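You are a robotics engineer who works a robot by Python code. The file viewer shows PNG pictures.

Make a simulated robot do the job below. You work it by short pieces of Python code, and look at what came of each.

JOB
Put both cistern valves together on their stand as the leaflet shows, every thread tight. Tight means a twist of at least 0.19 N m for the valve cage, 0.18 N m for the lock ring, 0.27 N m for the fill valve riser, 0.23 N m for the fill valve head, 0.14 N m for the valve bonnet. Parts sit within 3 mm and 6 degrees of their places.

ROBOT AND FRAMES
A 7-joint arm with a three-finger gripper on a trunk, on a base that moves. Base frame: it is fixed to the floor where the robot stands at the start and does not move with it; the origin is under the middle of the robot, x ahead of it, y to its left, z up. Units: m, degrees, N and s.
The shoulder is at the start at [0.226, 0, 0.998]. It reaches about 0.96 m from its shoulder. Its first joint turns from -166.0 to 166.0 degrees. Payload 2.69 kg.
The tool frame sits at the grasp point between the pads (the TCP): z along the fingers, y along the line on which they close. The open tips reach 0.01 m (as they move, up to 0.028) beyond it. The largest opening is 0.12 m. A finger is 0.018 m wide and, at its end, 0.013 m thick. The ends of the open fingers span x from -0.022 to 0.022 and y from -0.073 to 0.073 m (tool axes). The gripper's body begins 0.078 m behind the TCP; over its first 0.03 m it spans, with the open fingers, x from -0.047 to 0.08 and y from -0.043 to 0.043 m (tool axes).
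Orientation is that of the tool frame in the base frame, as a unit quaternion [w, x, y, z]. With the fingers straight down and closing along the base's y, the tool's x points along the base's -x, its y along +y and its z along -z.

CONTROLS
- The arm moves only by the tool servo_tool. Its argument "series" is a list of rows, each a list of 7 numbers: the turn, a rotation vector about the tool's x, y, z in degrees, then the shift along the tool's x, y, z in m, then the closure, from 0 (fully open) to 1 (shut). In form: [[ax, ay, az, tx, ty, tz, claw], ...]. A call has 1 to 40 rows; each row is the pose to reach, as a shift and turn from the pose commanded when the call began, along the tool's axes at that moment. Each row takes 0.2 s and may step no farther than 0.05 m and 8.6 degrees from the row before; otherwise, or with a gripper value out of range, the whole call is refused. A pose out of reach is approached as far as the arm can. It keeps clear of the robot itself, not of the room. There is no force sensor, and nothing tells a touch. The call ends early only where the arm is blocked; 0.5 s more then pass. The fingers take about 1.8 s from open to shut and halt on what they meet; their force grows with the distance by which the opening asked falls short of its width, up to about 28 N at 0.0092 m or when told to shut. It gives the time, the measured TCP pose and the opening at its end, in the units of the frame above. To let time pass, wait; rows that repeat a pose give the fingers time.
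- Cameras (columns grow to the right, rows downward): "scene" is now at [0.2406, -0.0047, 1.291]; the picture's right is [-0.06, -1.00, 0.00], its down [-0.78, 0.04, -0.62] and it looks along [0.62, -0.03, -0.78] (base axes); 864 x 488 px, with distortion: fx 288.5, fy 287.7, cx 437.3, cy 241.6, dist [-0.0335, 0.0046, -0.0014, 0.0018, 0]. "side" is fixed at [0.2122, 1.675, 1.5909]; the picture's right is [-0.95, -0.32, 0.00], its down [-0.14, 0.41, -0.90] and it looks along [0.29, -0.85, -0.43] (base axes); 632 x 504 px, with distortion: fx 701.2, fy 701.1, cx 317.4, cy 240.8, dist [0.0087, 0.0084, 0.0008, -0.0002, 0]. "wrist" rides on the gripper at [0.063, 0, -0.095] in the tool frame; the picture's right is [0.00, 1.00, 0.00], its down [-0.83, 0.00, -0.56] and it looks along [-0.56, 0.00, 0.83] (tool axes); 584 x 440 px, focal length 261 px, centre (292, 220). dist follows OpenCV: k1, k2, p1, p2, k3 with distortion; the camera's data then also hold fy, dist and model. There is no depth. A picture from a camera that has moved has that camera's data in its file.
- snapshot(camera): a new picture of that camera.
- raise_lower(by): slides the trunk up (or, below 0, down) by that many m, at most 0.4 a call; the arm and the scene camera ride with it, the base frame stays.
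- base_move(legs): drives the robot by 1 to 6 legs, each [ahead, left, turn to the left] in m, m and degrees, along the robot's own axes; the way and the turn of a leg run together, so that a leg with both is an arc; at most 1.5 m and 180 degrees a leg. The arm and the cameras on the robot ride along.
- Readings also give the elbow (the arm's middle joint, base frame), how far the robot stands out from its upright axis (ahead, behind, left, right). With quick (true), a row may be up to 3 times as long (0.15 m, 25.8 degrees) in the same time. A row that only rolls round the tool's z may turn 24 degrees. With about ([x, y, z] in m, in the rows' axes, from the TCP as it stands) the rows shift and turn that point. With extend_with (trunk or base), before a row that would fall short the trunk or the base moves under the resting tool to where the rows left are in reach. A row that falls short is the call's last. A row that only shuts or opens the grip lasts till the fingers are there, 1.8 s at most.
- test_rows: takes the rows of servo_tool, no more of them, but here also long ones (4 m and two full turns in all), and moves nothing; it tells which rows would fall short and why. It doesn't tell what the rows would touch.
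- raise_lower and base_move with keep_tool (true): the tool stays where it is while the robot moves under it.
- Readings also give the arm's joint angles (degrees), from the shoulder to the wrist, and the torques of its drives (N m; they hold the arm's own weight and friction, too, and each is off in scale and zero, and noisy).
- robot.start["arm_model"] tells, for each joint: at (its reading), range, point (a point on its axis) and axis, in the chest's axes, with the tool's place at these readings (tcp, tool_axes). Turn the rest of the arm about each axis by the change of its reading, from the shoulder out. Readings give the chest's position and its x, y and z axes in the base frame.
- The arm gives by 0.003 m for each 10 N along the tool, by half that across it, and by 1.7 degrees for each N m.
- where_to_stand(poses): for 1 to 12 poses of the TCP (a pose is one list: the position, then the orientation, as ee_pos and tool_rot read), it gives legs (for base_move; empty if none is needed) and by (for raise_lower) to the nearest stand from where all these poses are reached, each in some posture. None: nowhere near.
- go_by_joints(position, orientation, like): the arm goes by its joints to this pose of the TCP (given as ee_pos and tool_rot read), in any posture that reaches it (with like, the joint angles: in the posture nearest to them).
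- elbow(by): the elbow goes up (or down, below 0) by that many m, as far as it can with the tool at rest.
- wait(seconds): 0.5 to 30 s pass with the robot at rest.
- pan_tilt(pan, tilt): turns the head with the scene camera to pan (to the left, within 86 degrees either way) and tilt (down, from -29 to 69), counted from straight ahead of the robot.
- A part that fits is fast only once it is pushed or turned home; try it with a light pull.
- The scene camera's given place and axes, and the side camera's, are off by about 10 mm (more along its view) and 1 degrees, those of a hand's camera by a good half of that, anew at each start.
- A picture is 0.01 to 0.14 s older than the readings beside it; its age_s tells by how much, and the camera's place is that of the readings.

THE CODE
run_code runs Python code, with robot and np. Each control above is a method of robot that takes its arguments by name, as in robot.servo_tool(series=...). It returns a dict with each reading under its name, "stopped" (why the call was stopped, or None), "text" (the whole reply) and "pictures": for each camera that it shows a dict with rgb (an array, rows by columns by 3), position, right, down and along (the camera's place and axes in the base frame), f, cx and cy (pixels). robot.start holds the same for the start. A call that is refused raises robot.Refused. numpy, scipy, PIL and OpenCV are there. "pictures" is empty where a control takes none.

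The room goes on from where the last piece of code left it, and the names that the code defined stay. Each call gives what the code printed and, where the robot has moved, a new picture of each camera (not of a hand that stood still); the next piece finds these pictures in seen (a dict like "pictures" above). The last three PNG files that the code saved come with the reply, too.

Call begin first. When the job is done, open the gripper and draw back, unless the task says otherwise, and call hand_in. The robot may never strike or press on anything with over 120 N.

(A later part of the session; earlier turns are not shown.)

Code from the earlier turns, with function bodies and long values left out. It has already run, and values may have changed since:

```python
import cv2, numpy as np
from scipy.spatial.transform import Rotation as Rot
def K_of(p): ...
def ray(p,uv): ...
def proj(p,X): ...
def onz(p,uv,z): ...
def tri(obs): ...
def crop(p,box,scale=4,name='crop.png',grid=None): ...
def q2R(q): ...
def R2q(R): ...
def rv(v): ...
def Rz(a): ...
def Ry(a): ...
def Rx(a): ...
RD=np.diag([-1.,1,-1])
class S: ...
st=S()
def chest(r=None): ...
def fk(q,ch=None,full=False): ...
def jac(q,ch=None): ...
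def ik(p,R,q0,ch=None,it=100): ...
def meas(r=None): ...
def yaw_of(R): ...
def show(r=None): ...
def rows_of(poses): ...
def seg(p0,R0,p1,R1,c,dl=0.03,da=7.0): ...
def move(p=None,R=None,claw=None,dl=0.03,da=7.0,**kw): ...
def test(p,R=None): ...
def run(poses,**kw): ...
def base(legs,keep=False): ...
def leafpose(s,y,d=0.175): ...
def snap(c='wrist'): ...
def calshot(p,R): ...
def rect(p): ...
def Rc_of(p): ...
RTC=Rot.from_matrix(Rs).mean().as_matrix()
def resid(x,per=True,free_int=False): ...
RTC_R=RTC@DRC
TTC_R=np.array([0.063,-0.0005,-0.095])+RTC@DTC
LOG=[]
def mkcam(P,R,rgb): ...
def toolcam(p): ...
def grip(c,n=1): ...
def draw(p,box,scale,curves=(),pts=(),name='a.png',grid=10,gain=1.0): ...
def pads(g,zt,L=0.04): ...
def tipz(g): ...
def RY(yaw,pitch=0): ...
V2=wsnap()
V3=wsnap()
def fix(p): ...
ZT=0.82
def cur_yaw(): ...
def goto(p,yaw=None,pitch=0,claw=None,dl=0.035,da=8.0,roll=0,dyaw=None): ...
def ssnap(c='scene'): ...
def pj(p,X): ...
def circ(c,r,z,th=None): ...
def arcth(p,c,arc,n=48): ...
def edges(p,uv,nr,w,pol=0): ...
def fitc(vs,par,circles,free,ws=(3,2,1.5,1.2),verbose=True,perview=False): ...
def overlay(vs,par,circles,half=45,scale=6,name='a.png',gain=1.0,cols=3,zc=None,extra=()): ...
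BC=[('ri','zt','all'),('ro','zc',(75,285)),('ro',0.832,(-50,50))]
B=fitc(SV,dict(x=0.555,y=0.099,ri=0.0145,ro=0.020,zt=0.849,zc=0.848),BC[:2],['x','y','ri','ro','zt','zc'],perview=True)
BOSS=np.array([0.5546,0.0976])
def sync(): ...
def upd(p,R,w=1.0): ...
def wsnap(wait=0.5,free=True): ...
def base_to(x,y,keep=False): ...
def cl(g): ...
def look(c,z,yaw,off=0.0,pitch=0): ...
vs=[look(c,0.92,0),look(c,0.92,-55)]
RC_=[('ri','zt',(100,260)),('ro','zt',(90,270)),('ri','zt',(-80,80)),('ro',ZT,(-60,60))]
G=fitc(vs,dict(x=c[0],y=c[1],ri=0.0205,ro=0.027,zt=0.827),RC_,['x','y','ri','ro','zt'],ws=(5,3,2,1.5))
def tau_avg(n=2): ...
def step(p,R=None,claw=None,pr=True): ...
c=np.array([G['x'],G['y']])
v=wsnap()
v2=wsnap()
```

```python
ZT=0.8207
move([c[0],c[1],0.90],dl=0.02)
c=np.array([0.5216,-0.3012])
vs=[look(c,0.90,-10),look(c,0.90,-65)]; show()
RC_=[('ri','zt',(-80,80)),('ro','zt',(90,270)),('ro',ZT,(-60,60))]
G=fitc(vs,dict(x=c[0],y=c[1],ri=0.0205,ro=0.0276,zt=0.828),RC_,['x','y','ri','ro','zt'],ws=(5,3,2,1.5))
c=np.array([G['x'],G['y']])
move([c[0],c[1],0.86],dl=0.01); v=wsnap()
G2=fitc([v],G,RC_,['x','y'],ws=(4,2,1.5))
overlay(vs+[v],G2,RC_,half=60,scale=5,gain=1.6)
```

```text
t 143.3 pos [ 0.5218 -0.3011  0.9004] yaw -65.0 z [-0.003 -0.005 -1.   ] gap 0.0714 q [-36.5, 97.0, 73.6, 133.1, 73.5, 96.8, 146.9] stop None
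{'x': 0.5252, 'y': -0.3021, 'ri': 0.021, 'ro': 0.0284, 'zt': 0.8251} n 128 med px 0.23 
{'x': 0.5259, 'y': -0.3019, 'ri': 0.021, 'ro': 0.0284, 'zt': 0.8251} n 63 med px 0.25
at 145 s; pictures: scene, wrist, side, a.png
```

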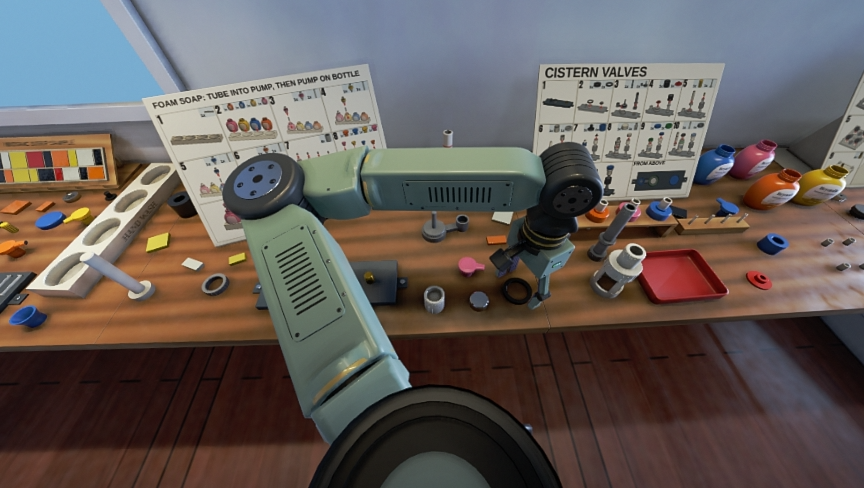

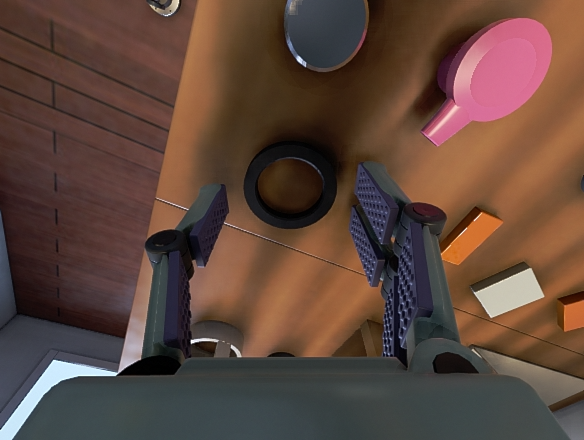

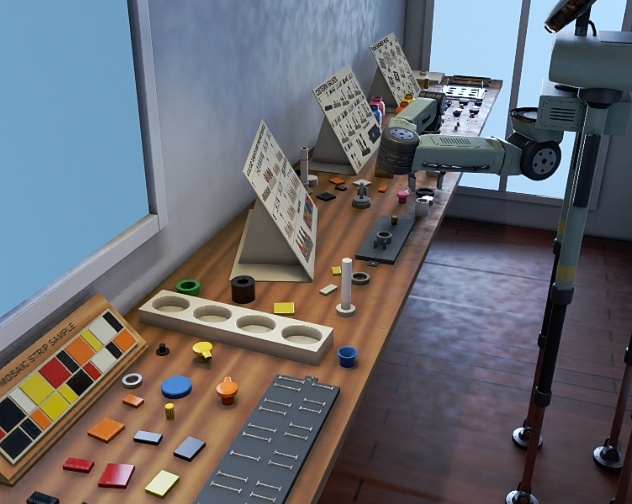

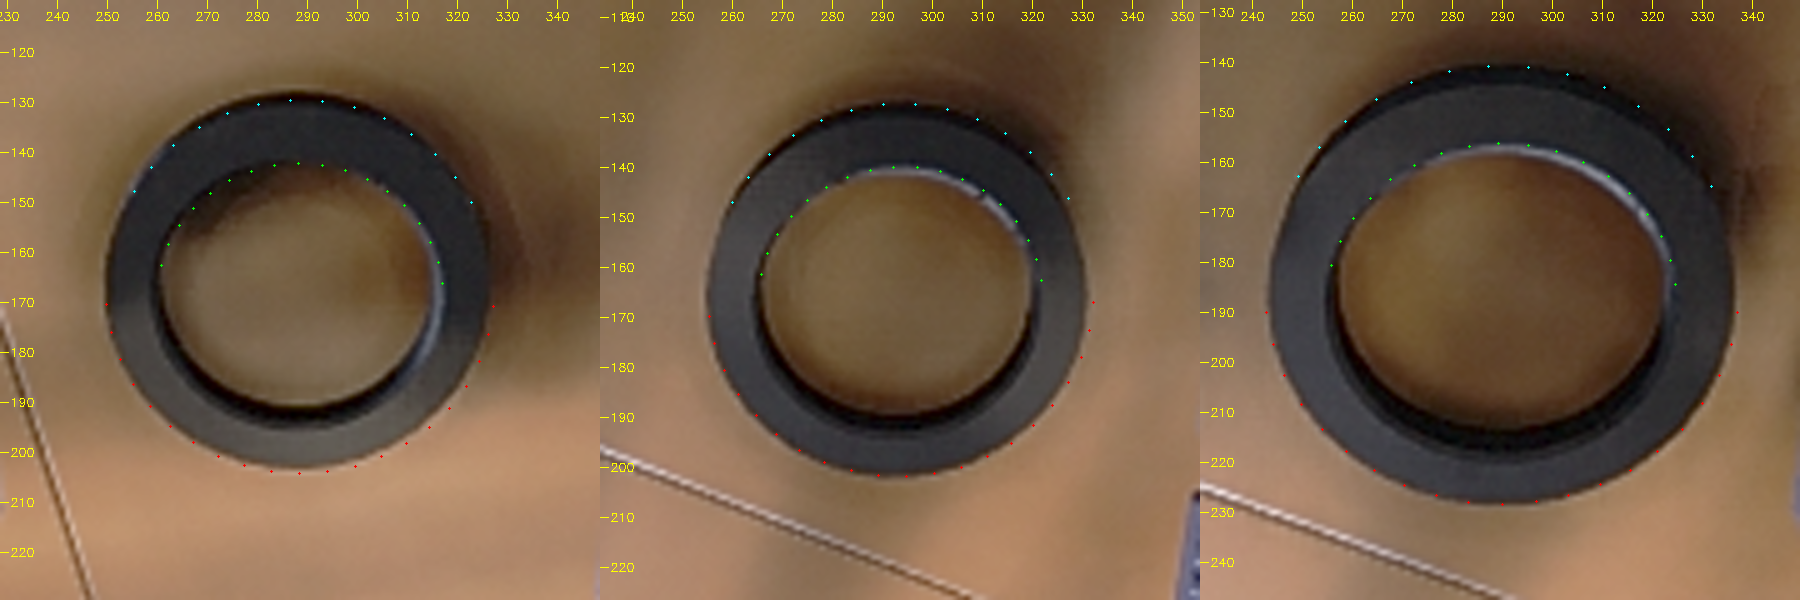

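```python
G=fitc(vs+[v],dict(G,zt=0.828,ro=0.0276),RC_,['x','y','ri','ro','zt'],ws=(3,2,1.5),perview=True)
c=np.array([G['x'],G['y']])
zg=ZT+0.001+tipz(0.055)
move([c[0],c[1],zg],dl=0.004); print(step(st.p))
grip(cl(0.055-0.006)); st.r=robot.wait(seconds=0.5); show()
v1=wsnap(free=False)
move([c[0],c[1],0.90],dl=0.01); v2=wsnap(); show()
def tview(v):
    """view in a tool-fixed frame that has z up (= -tool z), x = -tool x, y = tool y, origin at the TCP"""
    c=mkcam(RD@TTC_R,RD@RTC_R,v['rgb']); return c
HC=[('ri','zt',(-70,70)),('ro','zt',(140,220)),('ro',lambda P:P['zt']-0.0072,(-45,45))]
H=fitc([tview(v2)],dict(x=0,y=0,ri=G['ri'],ro=G['ro'],zt=G['zt']-zg),HC,['x','y'],ws=(4,2,1.5))
overlay([tview(v1),tview(v2)],H,HC,half=70,scale=6,gain=1.6)
```

```text
{'x': 0.5249, 'y': -0.3012, 'ri': 0.0208, 'ro': 0.0277, 'zt': 0.8281} n 197 med px 0.18 [[-0.5, -0.6, -0.2], [0.0, 0.0, 0.3], [0.5, 0.2, -0.3]]
cmd [ 0.5249 -0.3012  0.8486] d [0.9 0.5 0.5] fk [ 0.6 -0.  -0.4] rot [-0.1  0.1  0.1] gap 0.0714 tau [-1.15, 8.42, -5.27, -2.03, 0.05, 0.01, 0.11]
[0.9036 0.5368 0.4833]
t 147.7 pos [ 0.5258 -0.3007  0.8491] yaw -64.8 z [-0.002 -0.003 -1.   ] gap 0.0552 q [-36.8, 93.6, 81.3, 134.7, 81.2, 93.4, 147.0] stop None
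t 150.4 pos [ 0.5242 -0.3003  0.8991] yaw -64.8 z [-0.002 -0.003 -1.   ] gap 0.0552 q [-36.4, 97.0, 73.8, 132.7, 73.7, 96.7, 147.2] stop None
{'x': -0.0005, 'y': 0.0006, 'ri': 0.0208, 'ro': 0.0277, 'zt': -0.0206} n 43 med px 0.16
at 150 s; pictures: scene, wrist, side, a.png
```

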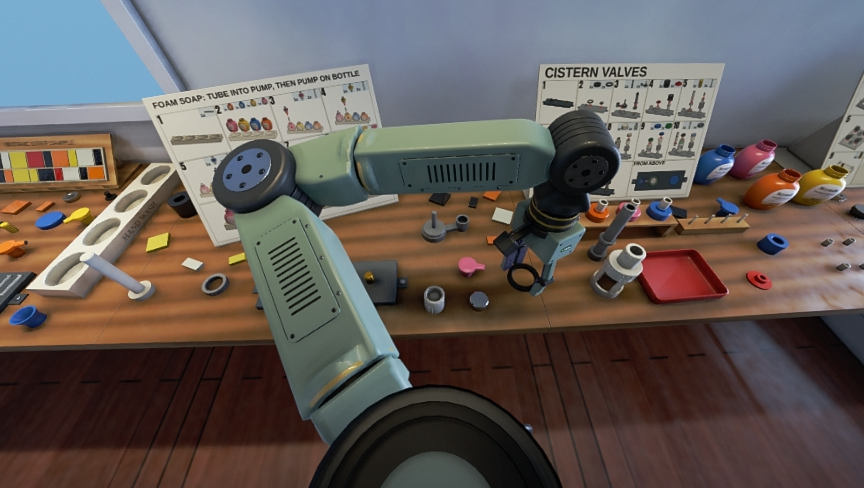

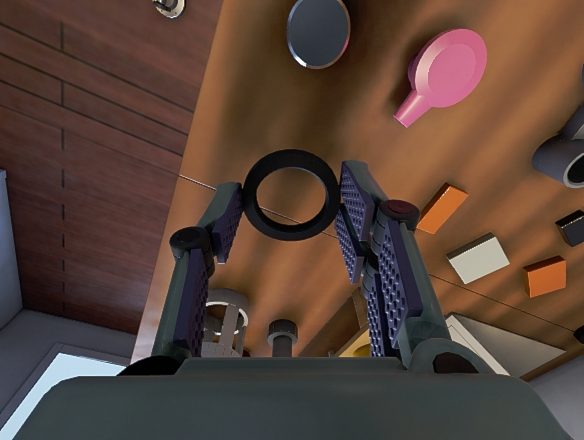

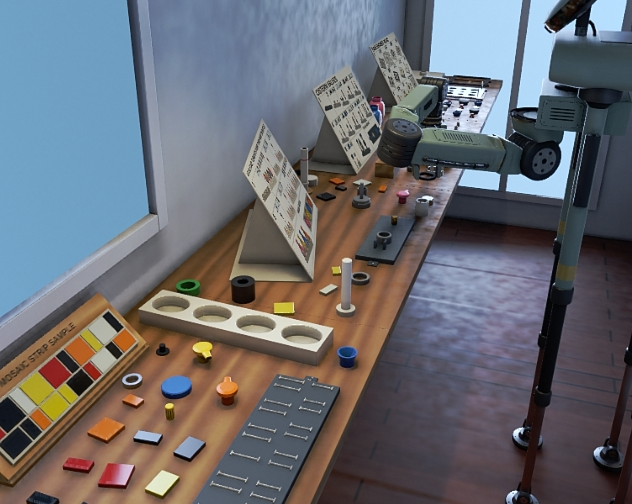

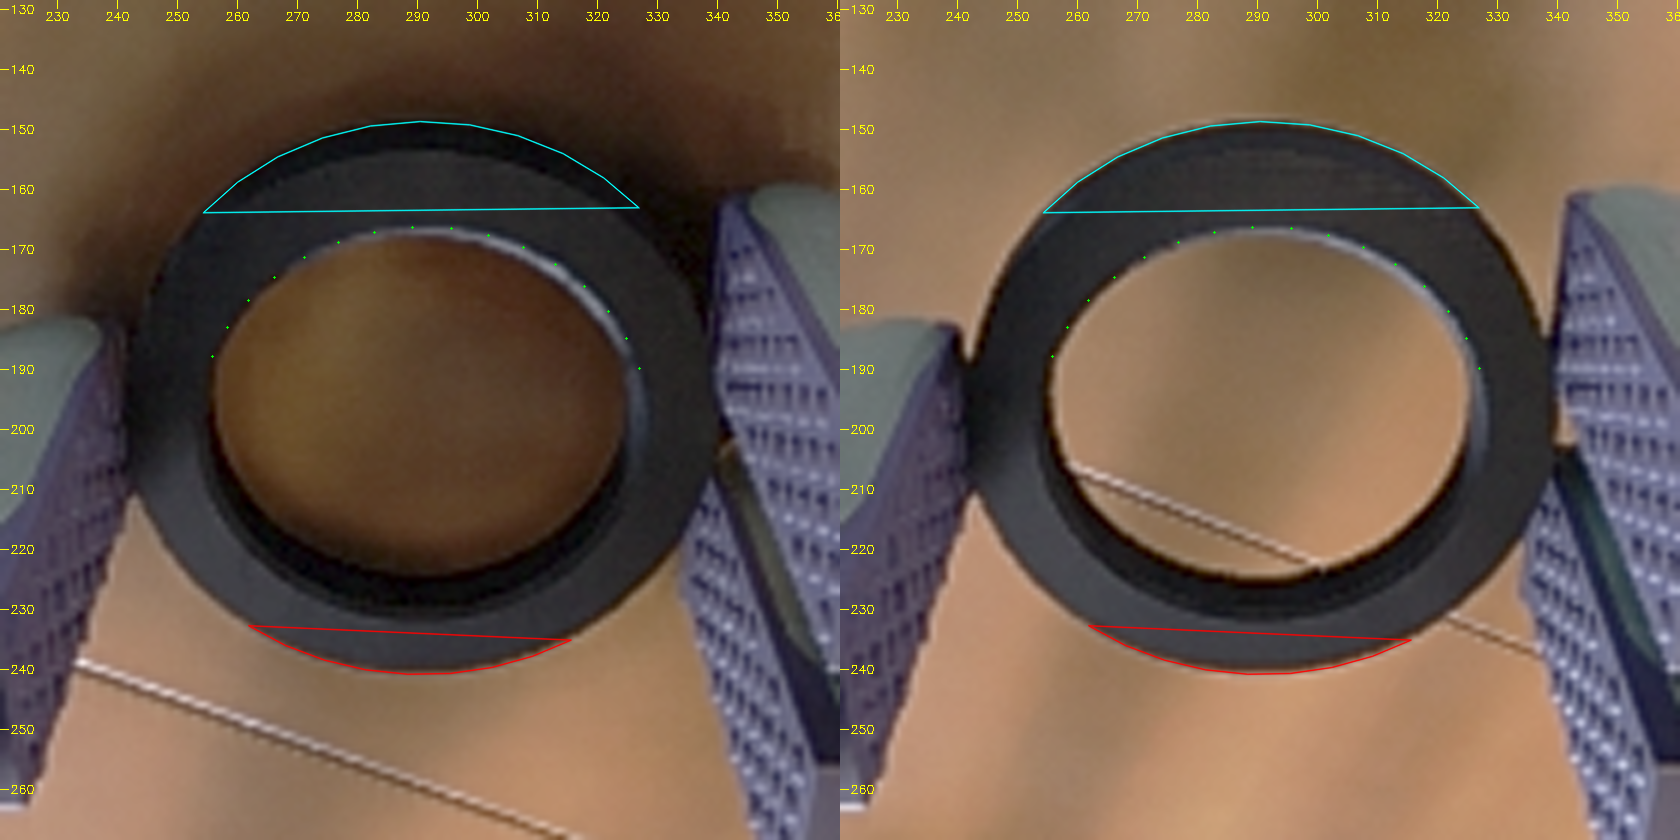

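```python
def hoff(H,R=None):
    R=st.R if R is None else R
    return (R@RD@np.array([H['x'],H['y'],0]))[:2]
move([st.p[0],st.p[1],0.97],dl=0.03)
goto([0.555,-0.15,0.97],0)
goto([BOSS[0],BOSS[1],0.96],90)
va=look(BOSS,0.90,90,off=0.05)
BC1=[('ri','zt','all')]
B1=fitc([va],B,BC1,['x','y'],ws=(4,2,1.5))
t=np.array([B1['x'],B1['y']])-hoff(H)
move([t[0],t[1],0.885],dl=0.01); vb=wsnap()
B2=fitc([vb],B1,[('ri','zt',(-70,70))],['x','y'],ws=(2,1.5))
H=fitc([tview(vb)],H,HC,['x','y'],ws=(2,1.5))
print('held at',vb['tcp'][0][:2]+hoff(H,vb['tcp'][1]))
overlay([va,vb],B2,BC,half=70,scale=6,gain=1.6)
```

```text
{'x': 0.5554, 'y': 0.0964, 'ri': 0.0137, 'ro': 0.0195, 'zt': 0.8534, 'zc': 0.8518} n 48 med px 0.11 
{'x': 0.5548, 'y': 0.096, 'ri': 0.0137, 'ro': 0.0195, 'zt': 0.8534, 'zc': 0.8518} n 19 med px 0.07 
{'x': -0.0004, 'y': 0.0003, 'ri': 0.0208, 'ro': 0.0277, 'zt': -0.0206} n 43 med px 0.36 
held at [0.5556 0.0957]
at 160 s; pictures: scene, wrist, side, a.png
```

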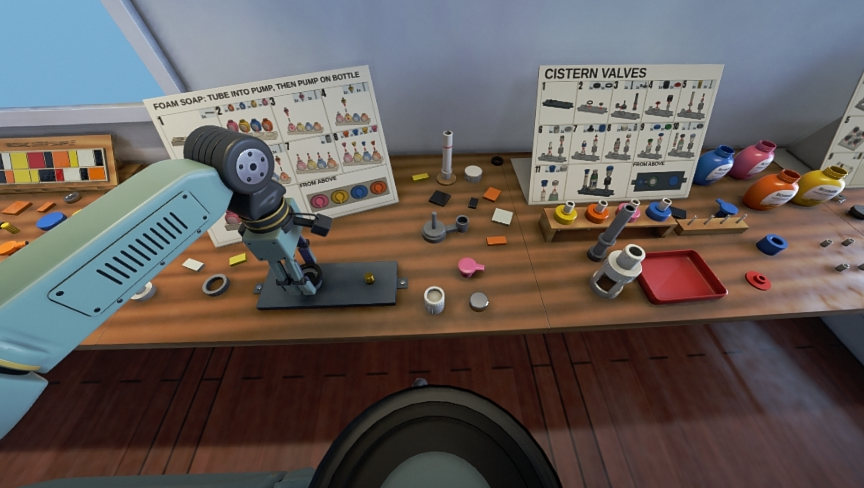

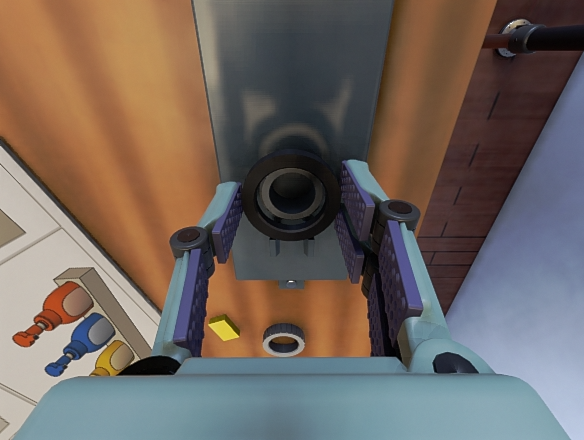

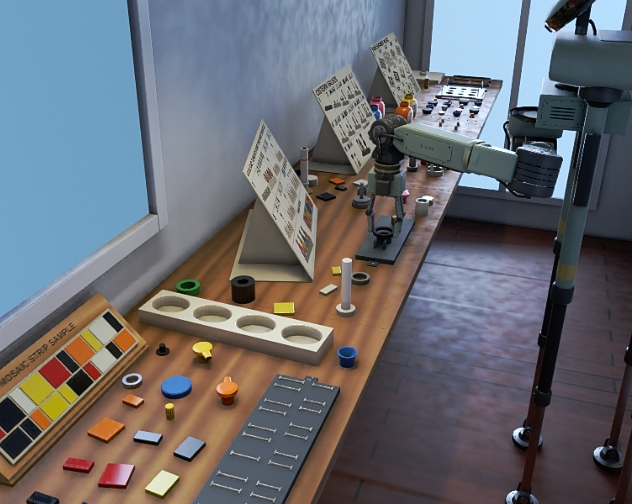

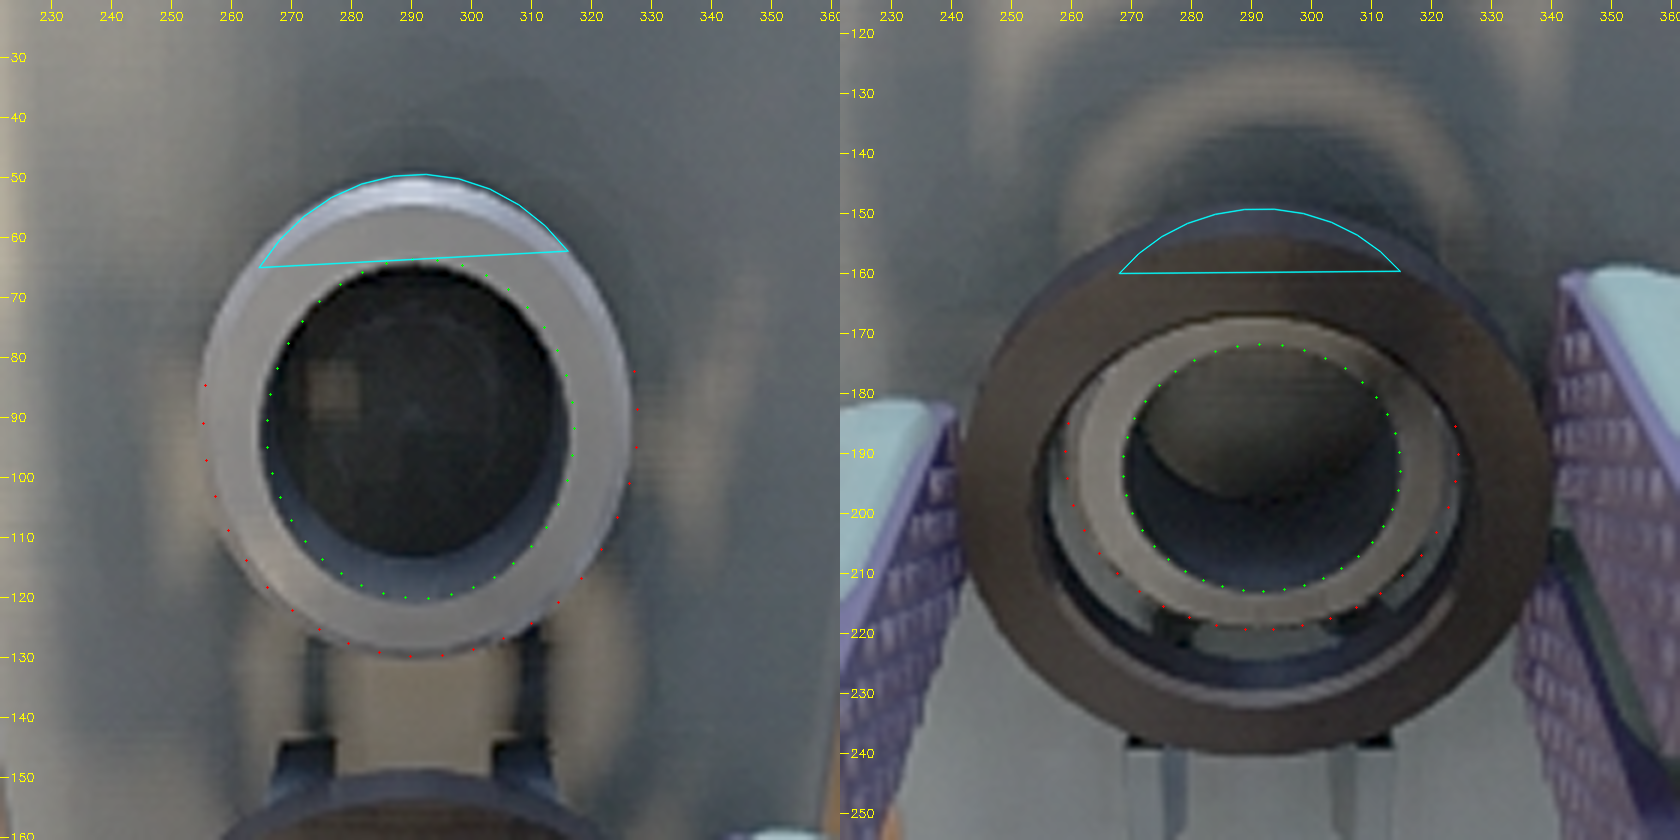

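```python
def descend(zend,dz=0.002,lim=2.5,pr=True,xy=None):
    """lower in steps; stop when the tool stays lim mm above its command. returns measured z"""
    xy=st.p[:2].copy() if xy is None else np.array(xy)
    while st.p[2]>zend+1e-5:
        d=step([xy[0],xy[1],max(zend,st.p[2]-dz)],pr=pr)
        f=(fk(st.r['joint angles'])[0]-st.p)[2]*1e3
        if d[2]>lim and f>lim-1.5: print('contact: z meas %.4f'%st.r['ee_pos'][2]); break
    return st.r['ee_pos'][2]
t=st.p[:2]+np.array([-0.0006,0.0003])
descend(0.856,dz=0.0025,xy=t)
v=wsnap(free=False); crop(v,(200,110,390,290),5,'a.png',10)
```

```text
cmd [0.5553 0.097  0.8824] d [1.3 1.7 0. ] fk [ 1.3  1.2 -0. ] rot [ 0.1 -0.1  0. ] gap 0.0552 tau [-1.27, 9.21, -5.75, -2.59, 0.09, -0.13, 0.1]
cmd [0.5553 0.097  0.8799] d [ 0.4  0.  -0.5] fk [ 0.7  2.  -0.7] rot [-0.  0.  0.] gap 0.0552 tau [-0.48, 9.38, -5.58, -2.77, 0.1, -0.11, 0.08]
cmd [0.5553 0.097  0.8774] d [0.8 0.5 1.5] fk [ 0.8  2.1 -0.2] rot [-0.  0.  0.] gap 0.0552 tau [-0.75, 9.43, -5.76, -2.32, 0.07, -0.14, 0.09]
cmd [0.5553 0.097  0.8749] d [ 1.4  1.3 -0.1] fk [ 1.6  1.6 -0.4] rot [-0.  0.  0.] gap 0.0552 tau [-1.1, 9.18, -5.67, -3.23, 0.23, -0.24, 0.09]
cmd [0.5553 0.097  0.8724] d [ 2.   1.1 -1.2] fk [ 1.2  2.1 -0.5] rot [-0.  0.  0.] gap 0.0552 tau [-1.17, 9.17, -5.8, -2.83, 0.13, -0.18, 0.1]
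cmd [0.5553 0.097  0.8699] d [1.7 1.6 0. ] fk [ 1.3  1.6 -1.3] rot [ 0.1 -0.1  0. ] gap 0.0552 tau [-0.62, 9.36, -5.68, -3.09, 0.1, -0.13, 0.08]
cmd [0.5553 0.097  0.8674] d [1.6 1.1 0.3] fk [ 1.3  2.  -0.3] rot [-0.  0.  0.] gap 0.0552 tau [-1.02, 9.26, -5.84, -2.91, 0.05, -0.13, 0.1]
cmd [0.5553 0.097  0.8649] d [ 0.7 -0.4 -0.4] fk [ 0.2  1.5 -1.2] rot [ 0.1 -0.1  0. ] gap 0.0552 tau [-0.36, 9.47, -5.96, -3.3, -0.03, 0.01, 0.1]
cmd [0.5553 0.097  0.8624] d [ 0.1  0.4 -0.2] fk [ 0.9  1.2 -0.2] rot [ 0.1 -0.1  0. ] gap 0.0552 tau [-1.43, 8.94, -5.2, -2.09, 0.2, -0.24, 0.12]
cmd [0.5553 0.097  0.8599] d [0.1 0.4 2.3] fk [1.  1.5 2.7] rot [ 0.1 -0.2  0. ] gap 0.0552 tau [-1.03, 8.18, -3.59, -2.0, 0.11, -0.23, 0.14]
cmd [0.5553 0.097  0.8574] d [0.1 0.4 4.7] fk [0.1 1.8 4.7] rot [ 0.1 -0.2  0. ] gap 0.0552 tau [-0.65, 7.02, -1.7, -1.04, 0.24, -0.31, 0.07]
contact: z meas 0.8621
at 166 s; pictures: scene, wrist, side, a.png
```

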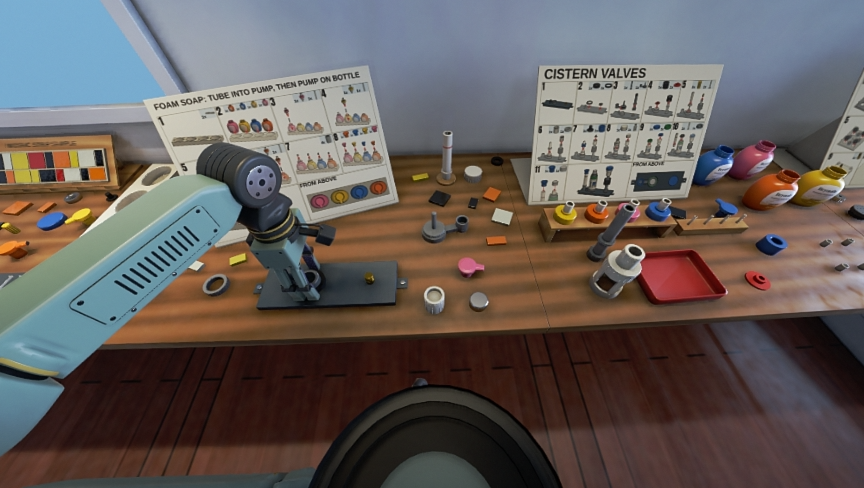

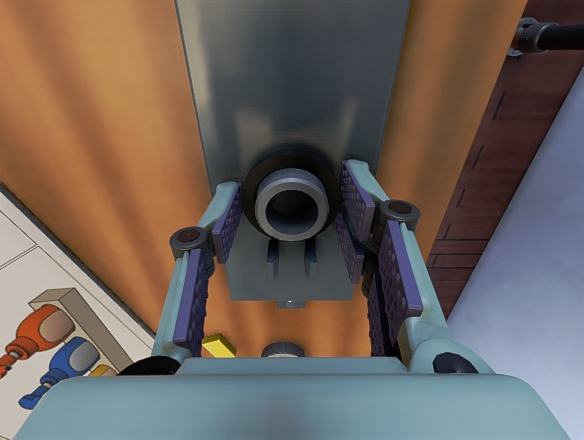

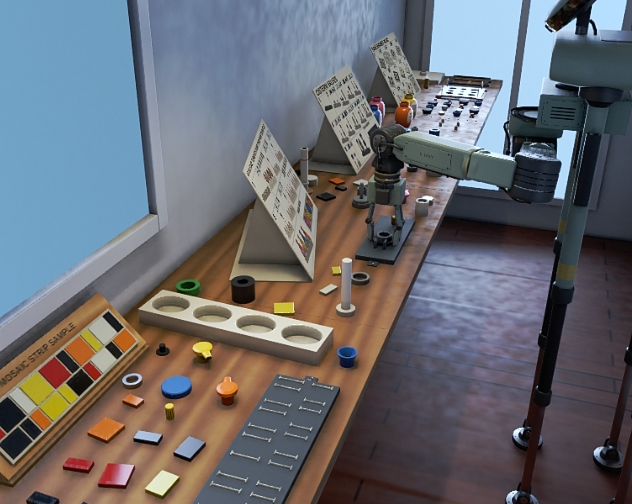

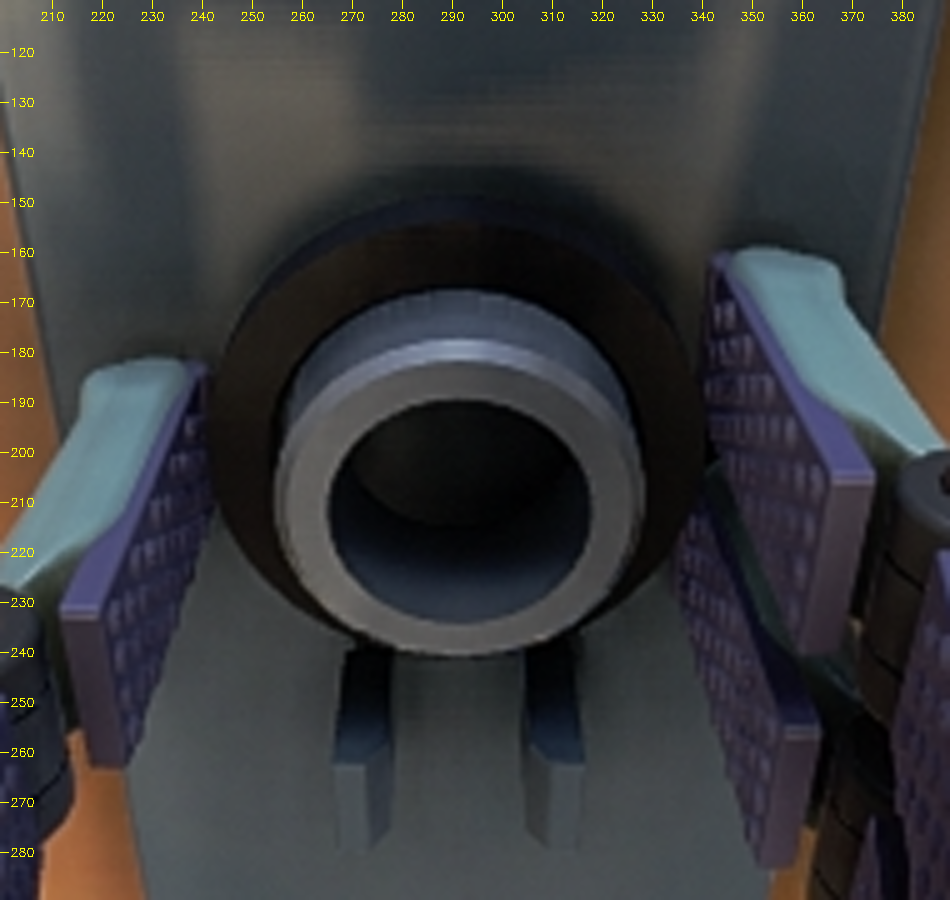

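```python
ZP=0.834
move([st.p[0],st.p[1],0.8625]); grip(cl(0.072)); move([st.p[0],st.p[1],0.93],dl=0.015); v=wsnap()
crop(v,(200,70,390,250),5,'b.png',10)
goto([0.57,-0.05,1.06],180)
goto([0.60,-0.15,1.06],270,claw=cl(0.045)); show()
base_to(0.05,-0.28); show()
goto([0.78,-0.29,1.06],-90); 
goto([0.88,-0.30,1.00],-90); show(); print(st.r['elbow'])
w1=wsnap(); crop(w1,(100,0,500,360),3,'a.png',20)
```

```text
t 174.8 pos [ 0.6009 -0.1494  1.0595] yaw -90.0 z [-0.003  0.    -1.   ] gap 0.0457 q [-63.8, 117.9, 63.8, 113.5, 53.3, 100.0, -148.8] stop None
base [0.0465, -0.2853, -0.0] None
t 176.9 pos [ 0.6444 -0.3056  1.0585] yaw -91.1 z [-0.004 -0.001 -1.   ] gap 0.0457 q [-63.9, 117.9, 63.7, 113.5, 53.3, 100.0, -148.5] stop None
t 179.4 pos [ 0.8808 -0.3005  0.9997] yaw -90.2 z [-0.007 -0.004 -1.   ] gap 0.0457 q [-34.2, 111.3, 87.9, 67.3, 70.5, 100.1, -125.2] stop None
[0.5722, -0.1258, 1.1601]
at 180 s; pictures: scene, wrist, side, b.png, a.png
```

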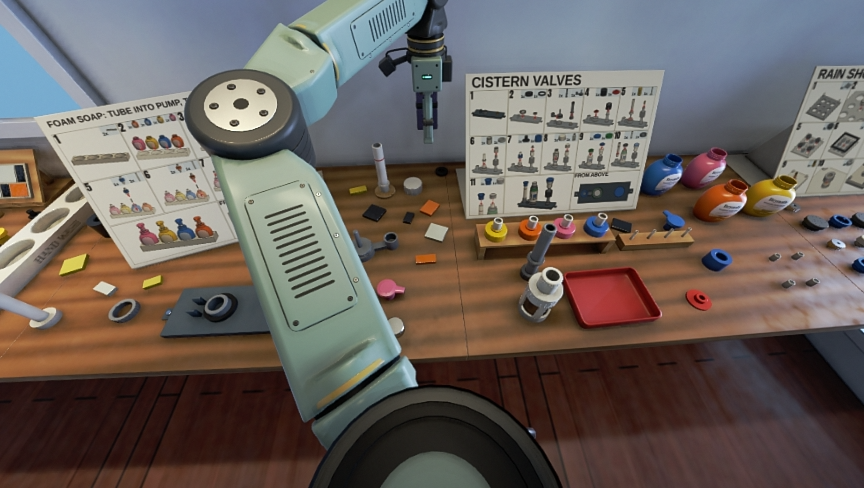

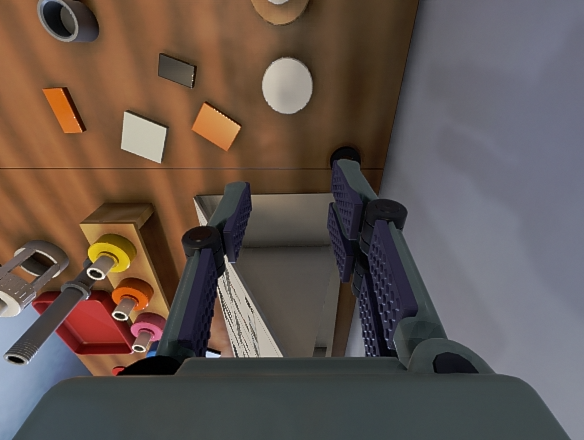

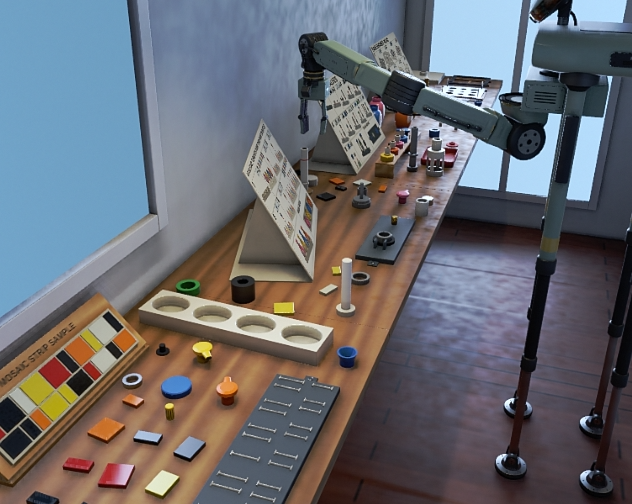

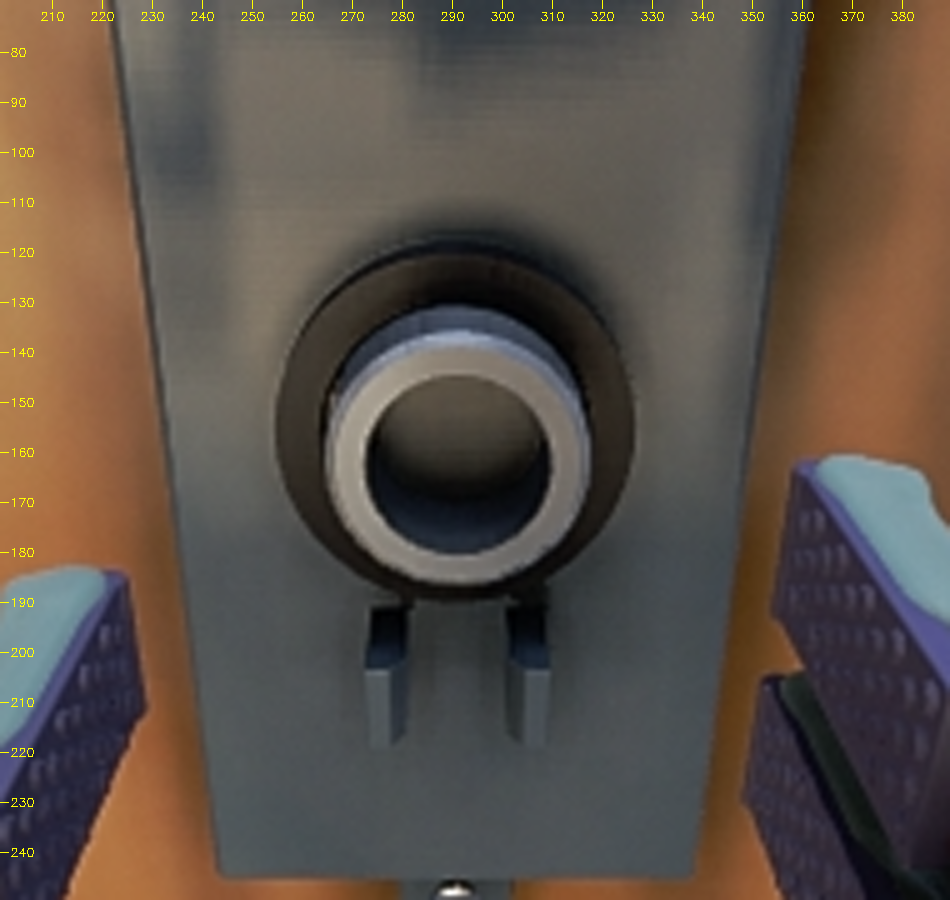

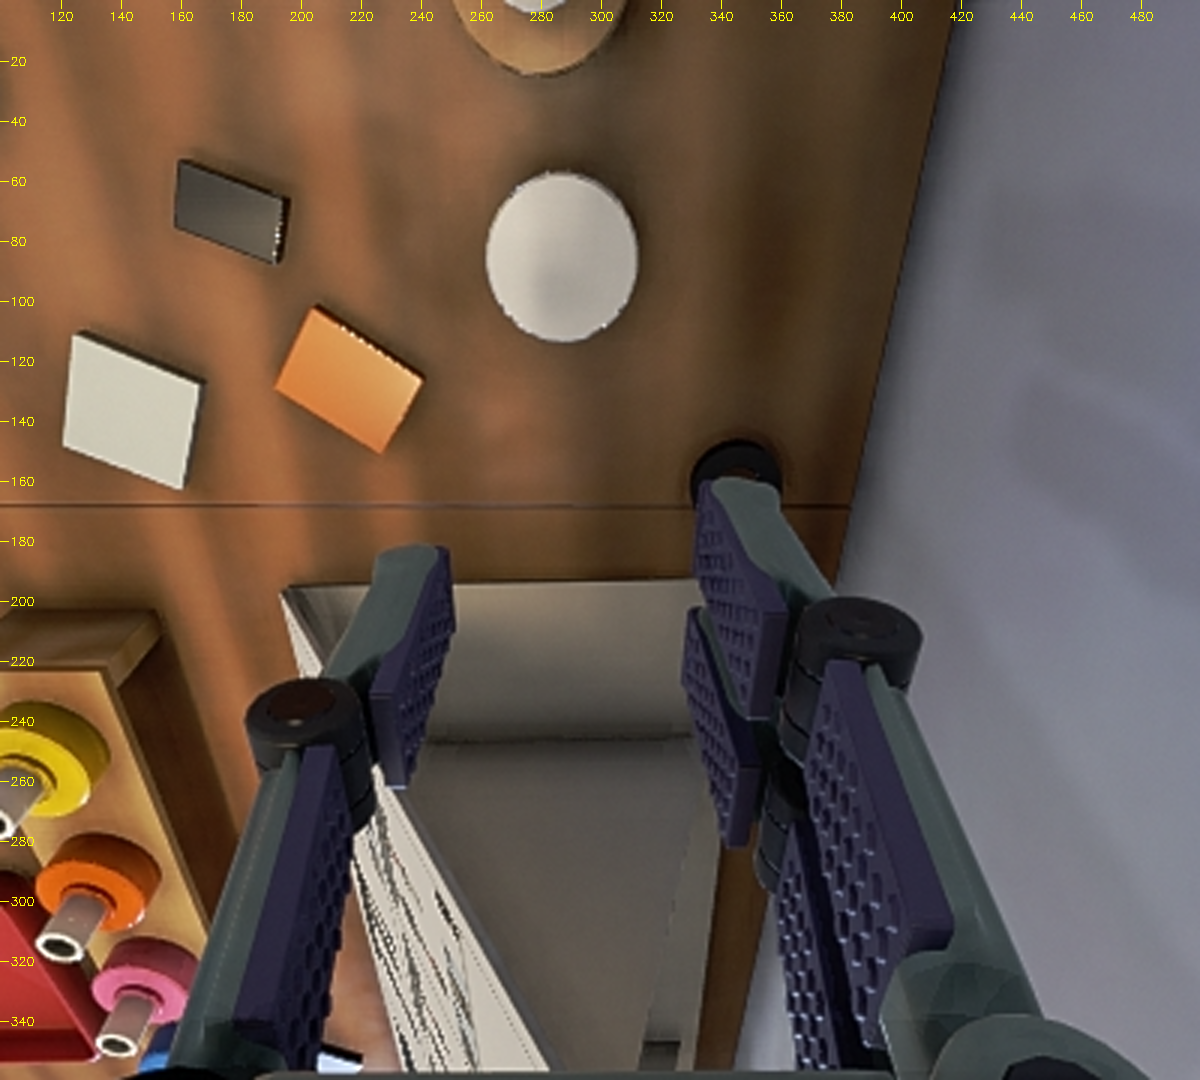

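```python
print('wall',onz(w1,[(417,2),(400,85),(383,168)],ZT),'leaf',onz(w1,[(193,196),(330,193)],ZT+0.002))
Rw=Rx(-6)@Ry(-5)@RY(-90)
move([0.905,-0.305,0.95],Rw,dl=0.02); w2=wsnap(); show()
move([0.93,-0.325,0.90],Rw,dl=0.015); w3=wsnap(); show(); print(st.r['elbow'])
WC=[('ri','zt',(-80,80)),('ro','zt',(100,260)),('ro',ZT,(-60,60))]
W=fitc([V3,w2,w3],dict(x=0.938,y=-0.3375,ri=0.008,ro=0.0145,zt=0.828),WC,['x','y','ri','ro','zt'],ws=(4,2,1.5),perview=True)
overlay([V3,w2,w3],W,WC,half=35,scale=8,gain=1.8)
```

```text
wall [[ 0.9874 -0.1968  0.8207]
 [ 0.9877 -0.2596  0.8207]
 [ 0.9882 -0.3459  0.8207]] leaf [[ 0.7612 -0.3821  0.8227]
 [ 0.9291 -0.3776  0.8227]]
t 181.4 pos [ 0.9053 -0.3051  0.9505] yaw -89.9 z [ 0.088 -0.102 -0.991] gap 0.0457 q [-36.9, 106.1, 88.0, 71.0, 73.6, 89.6, -125.7] stop None
t 183.2 pos [ 0.9298 -0.3241  0.9012] yaw -89.9 z [ 0.089 -0.1   -0.991] gap 0.0457 q [-32.2, 102.2, 91.4, 66.4, 76.4, 86.1, -124.8] stop None
[0.5916, -0.1249, 1.1079]
{'x': 0.9407, 'y': -0.3373, 'ri': 0.0094, 'ro': 0.0167, 'zt': 0.8285} n 191 med px 0.10 [[0.0, -0.2, -0.1], [-0.4, 0.2, -0.1], [0.5, -0.0, 0.1]]
at 183 s; pictures: scene, wrist, side, a.png
```

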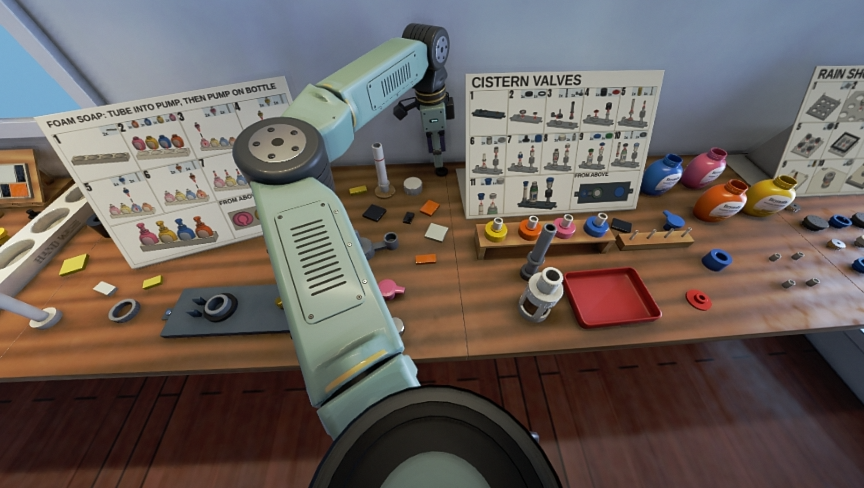

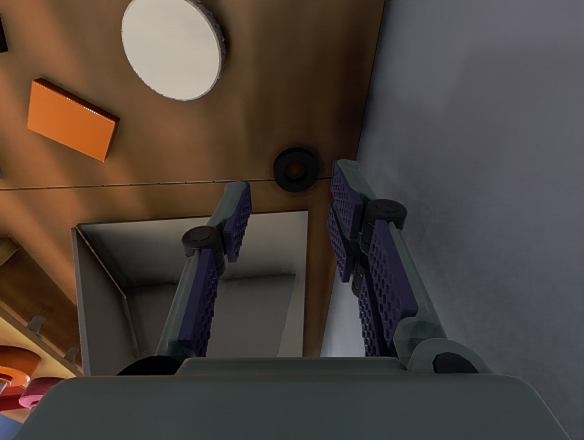

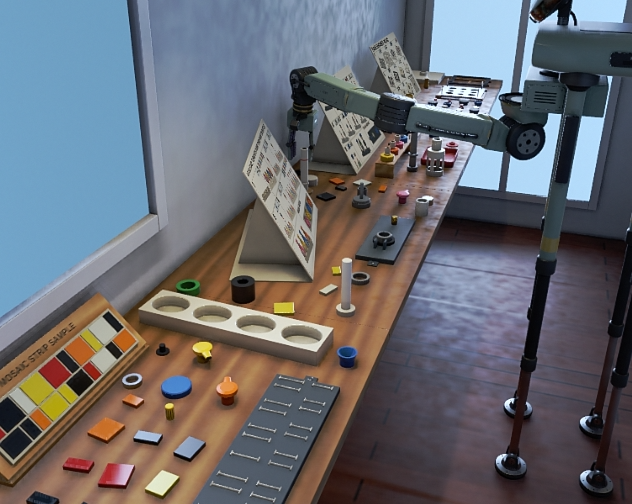

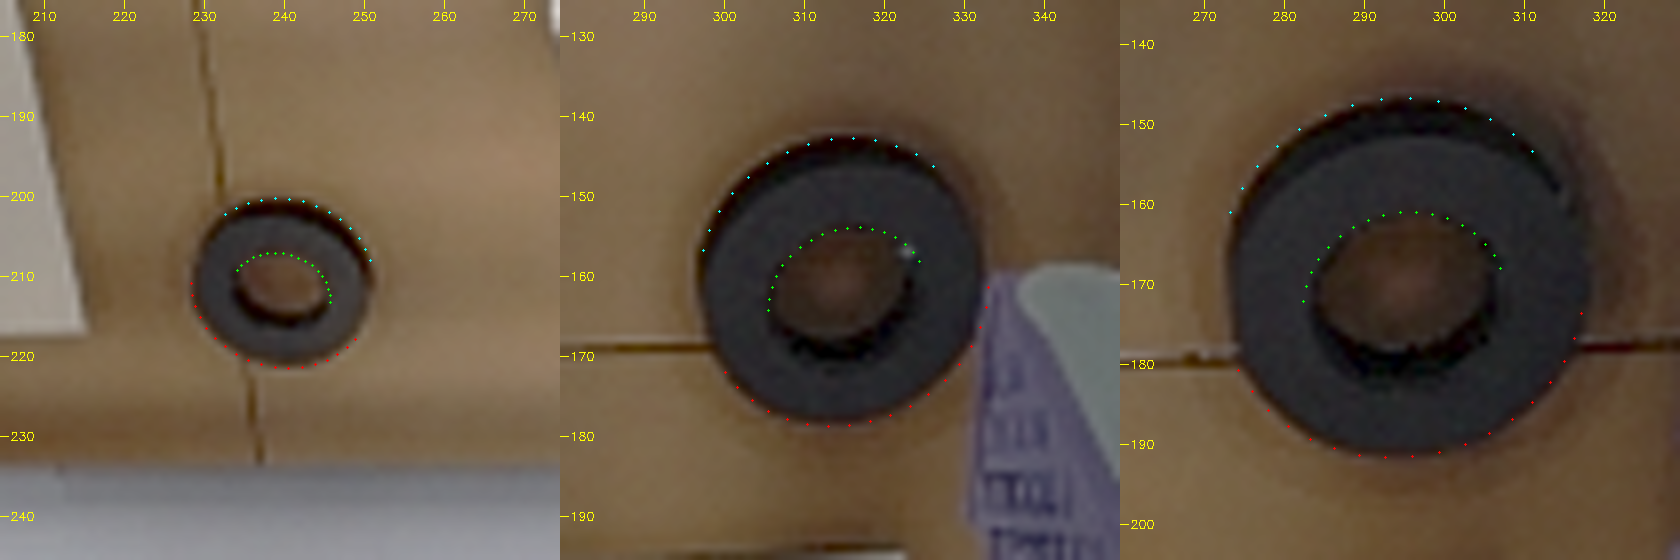

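```python
Rw=Rx(-5)@Ry(-3.5)@RY(-90)
tip=np.array([W['x'],W['y'],ZT+0.0035]); pg=tip-Rw[:,2]*tipz(0.036)
move(pg-Rw[:,2]*0.015,Rw,dl=0.01); w4=wsnap(); show()
W2=fitc([w4],W,WC,['x','y'],ws=(4,2,1.5))
assert np.hypot(W2['x']-W['x'],W2['y']-W['y'])<0.002
for k in (0.008,0.003,0.0): step(pg-Rw[:,2]*k)
grip(cl(0.0334-0.006)); st.r=robot.wait(seconds=0.5); show()
move(pg+[-0.004,0.004,0.02],dl=0.008); w5=wsnap(); show()
crop(w5,(220,130,370,260),6,'a.png',10)
```

```text
t 184.9 pos [ 0.9362 -0.3311  0.8667] yaw -89.8 z [ 0.061 -0.092 -0.994] gap 0.0457 q [-29.2, 99.7, 93.6, 63.1, 77.3, 85.5, -123.9] stop None
{'x': 0.9412, 'y': -0.3367, 'ri': 0.0094, 'ro': 0.0167, 'zt': 0.8285} n 61 med px 0.10 
cmd [ 0.9385 -0.3341  0.86  ] d [ 0.7  0.1 -0.6] fk [0.9 1.9 0.7] rot [-0.2  0.  -0. ] gap 0.0457 tau [-1.5, 16.02, -5.42, -2.59, 0.02, -0.37, 0.12]
cmd [ 0.9388 -0.3346  0.855 ] d [-0.6  2.   0.4] fk [0.8 2.4 0.9] rot [-0.2  0.  -0. ] gap 0.0457 tau [-0.63, 15.97, -5.49, -2.24, 0.01, -0.39, 0.05]
cmd [ 0.9389 -0.3348  0.852 ] d [-0.   1.7 -0.6] fk [0.3 2.  0.2] rot [-0.2  0.2 -0. ] gap 0.0457 tau [-1.36, 16.31, -5.61, -2.03, 0.02, -0.38, 0.07]
t 188.1 pos [ 0.9389 -0.3331  0.8515] yaw -89.9 z [ 0.059 -0.09  -0.994] gap 0.0329 q [-29.0, 98.5, 94.3, 63.1, 78.0, 84.3, -123.9] stop None
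t 189.7 pos [ 0.9357 -0.3303  0.8737] yaw -89.9 z [ 0.059 -0.09  -0.994] gap 0.0329 q [-29.9, 100.2, 93.3, 63.8, 77.0, 85.8, -124.0] stop None
at 190 s; pictures: scene, wrist, side, a.png
```

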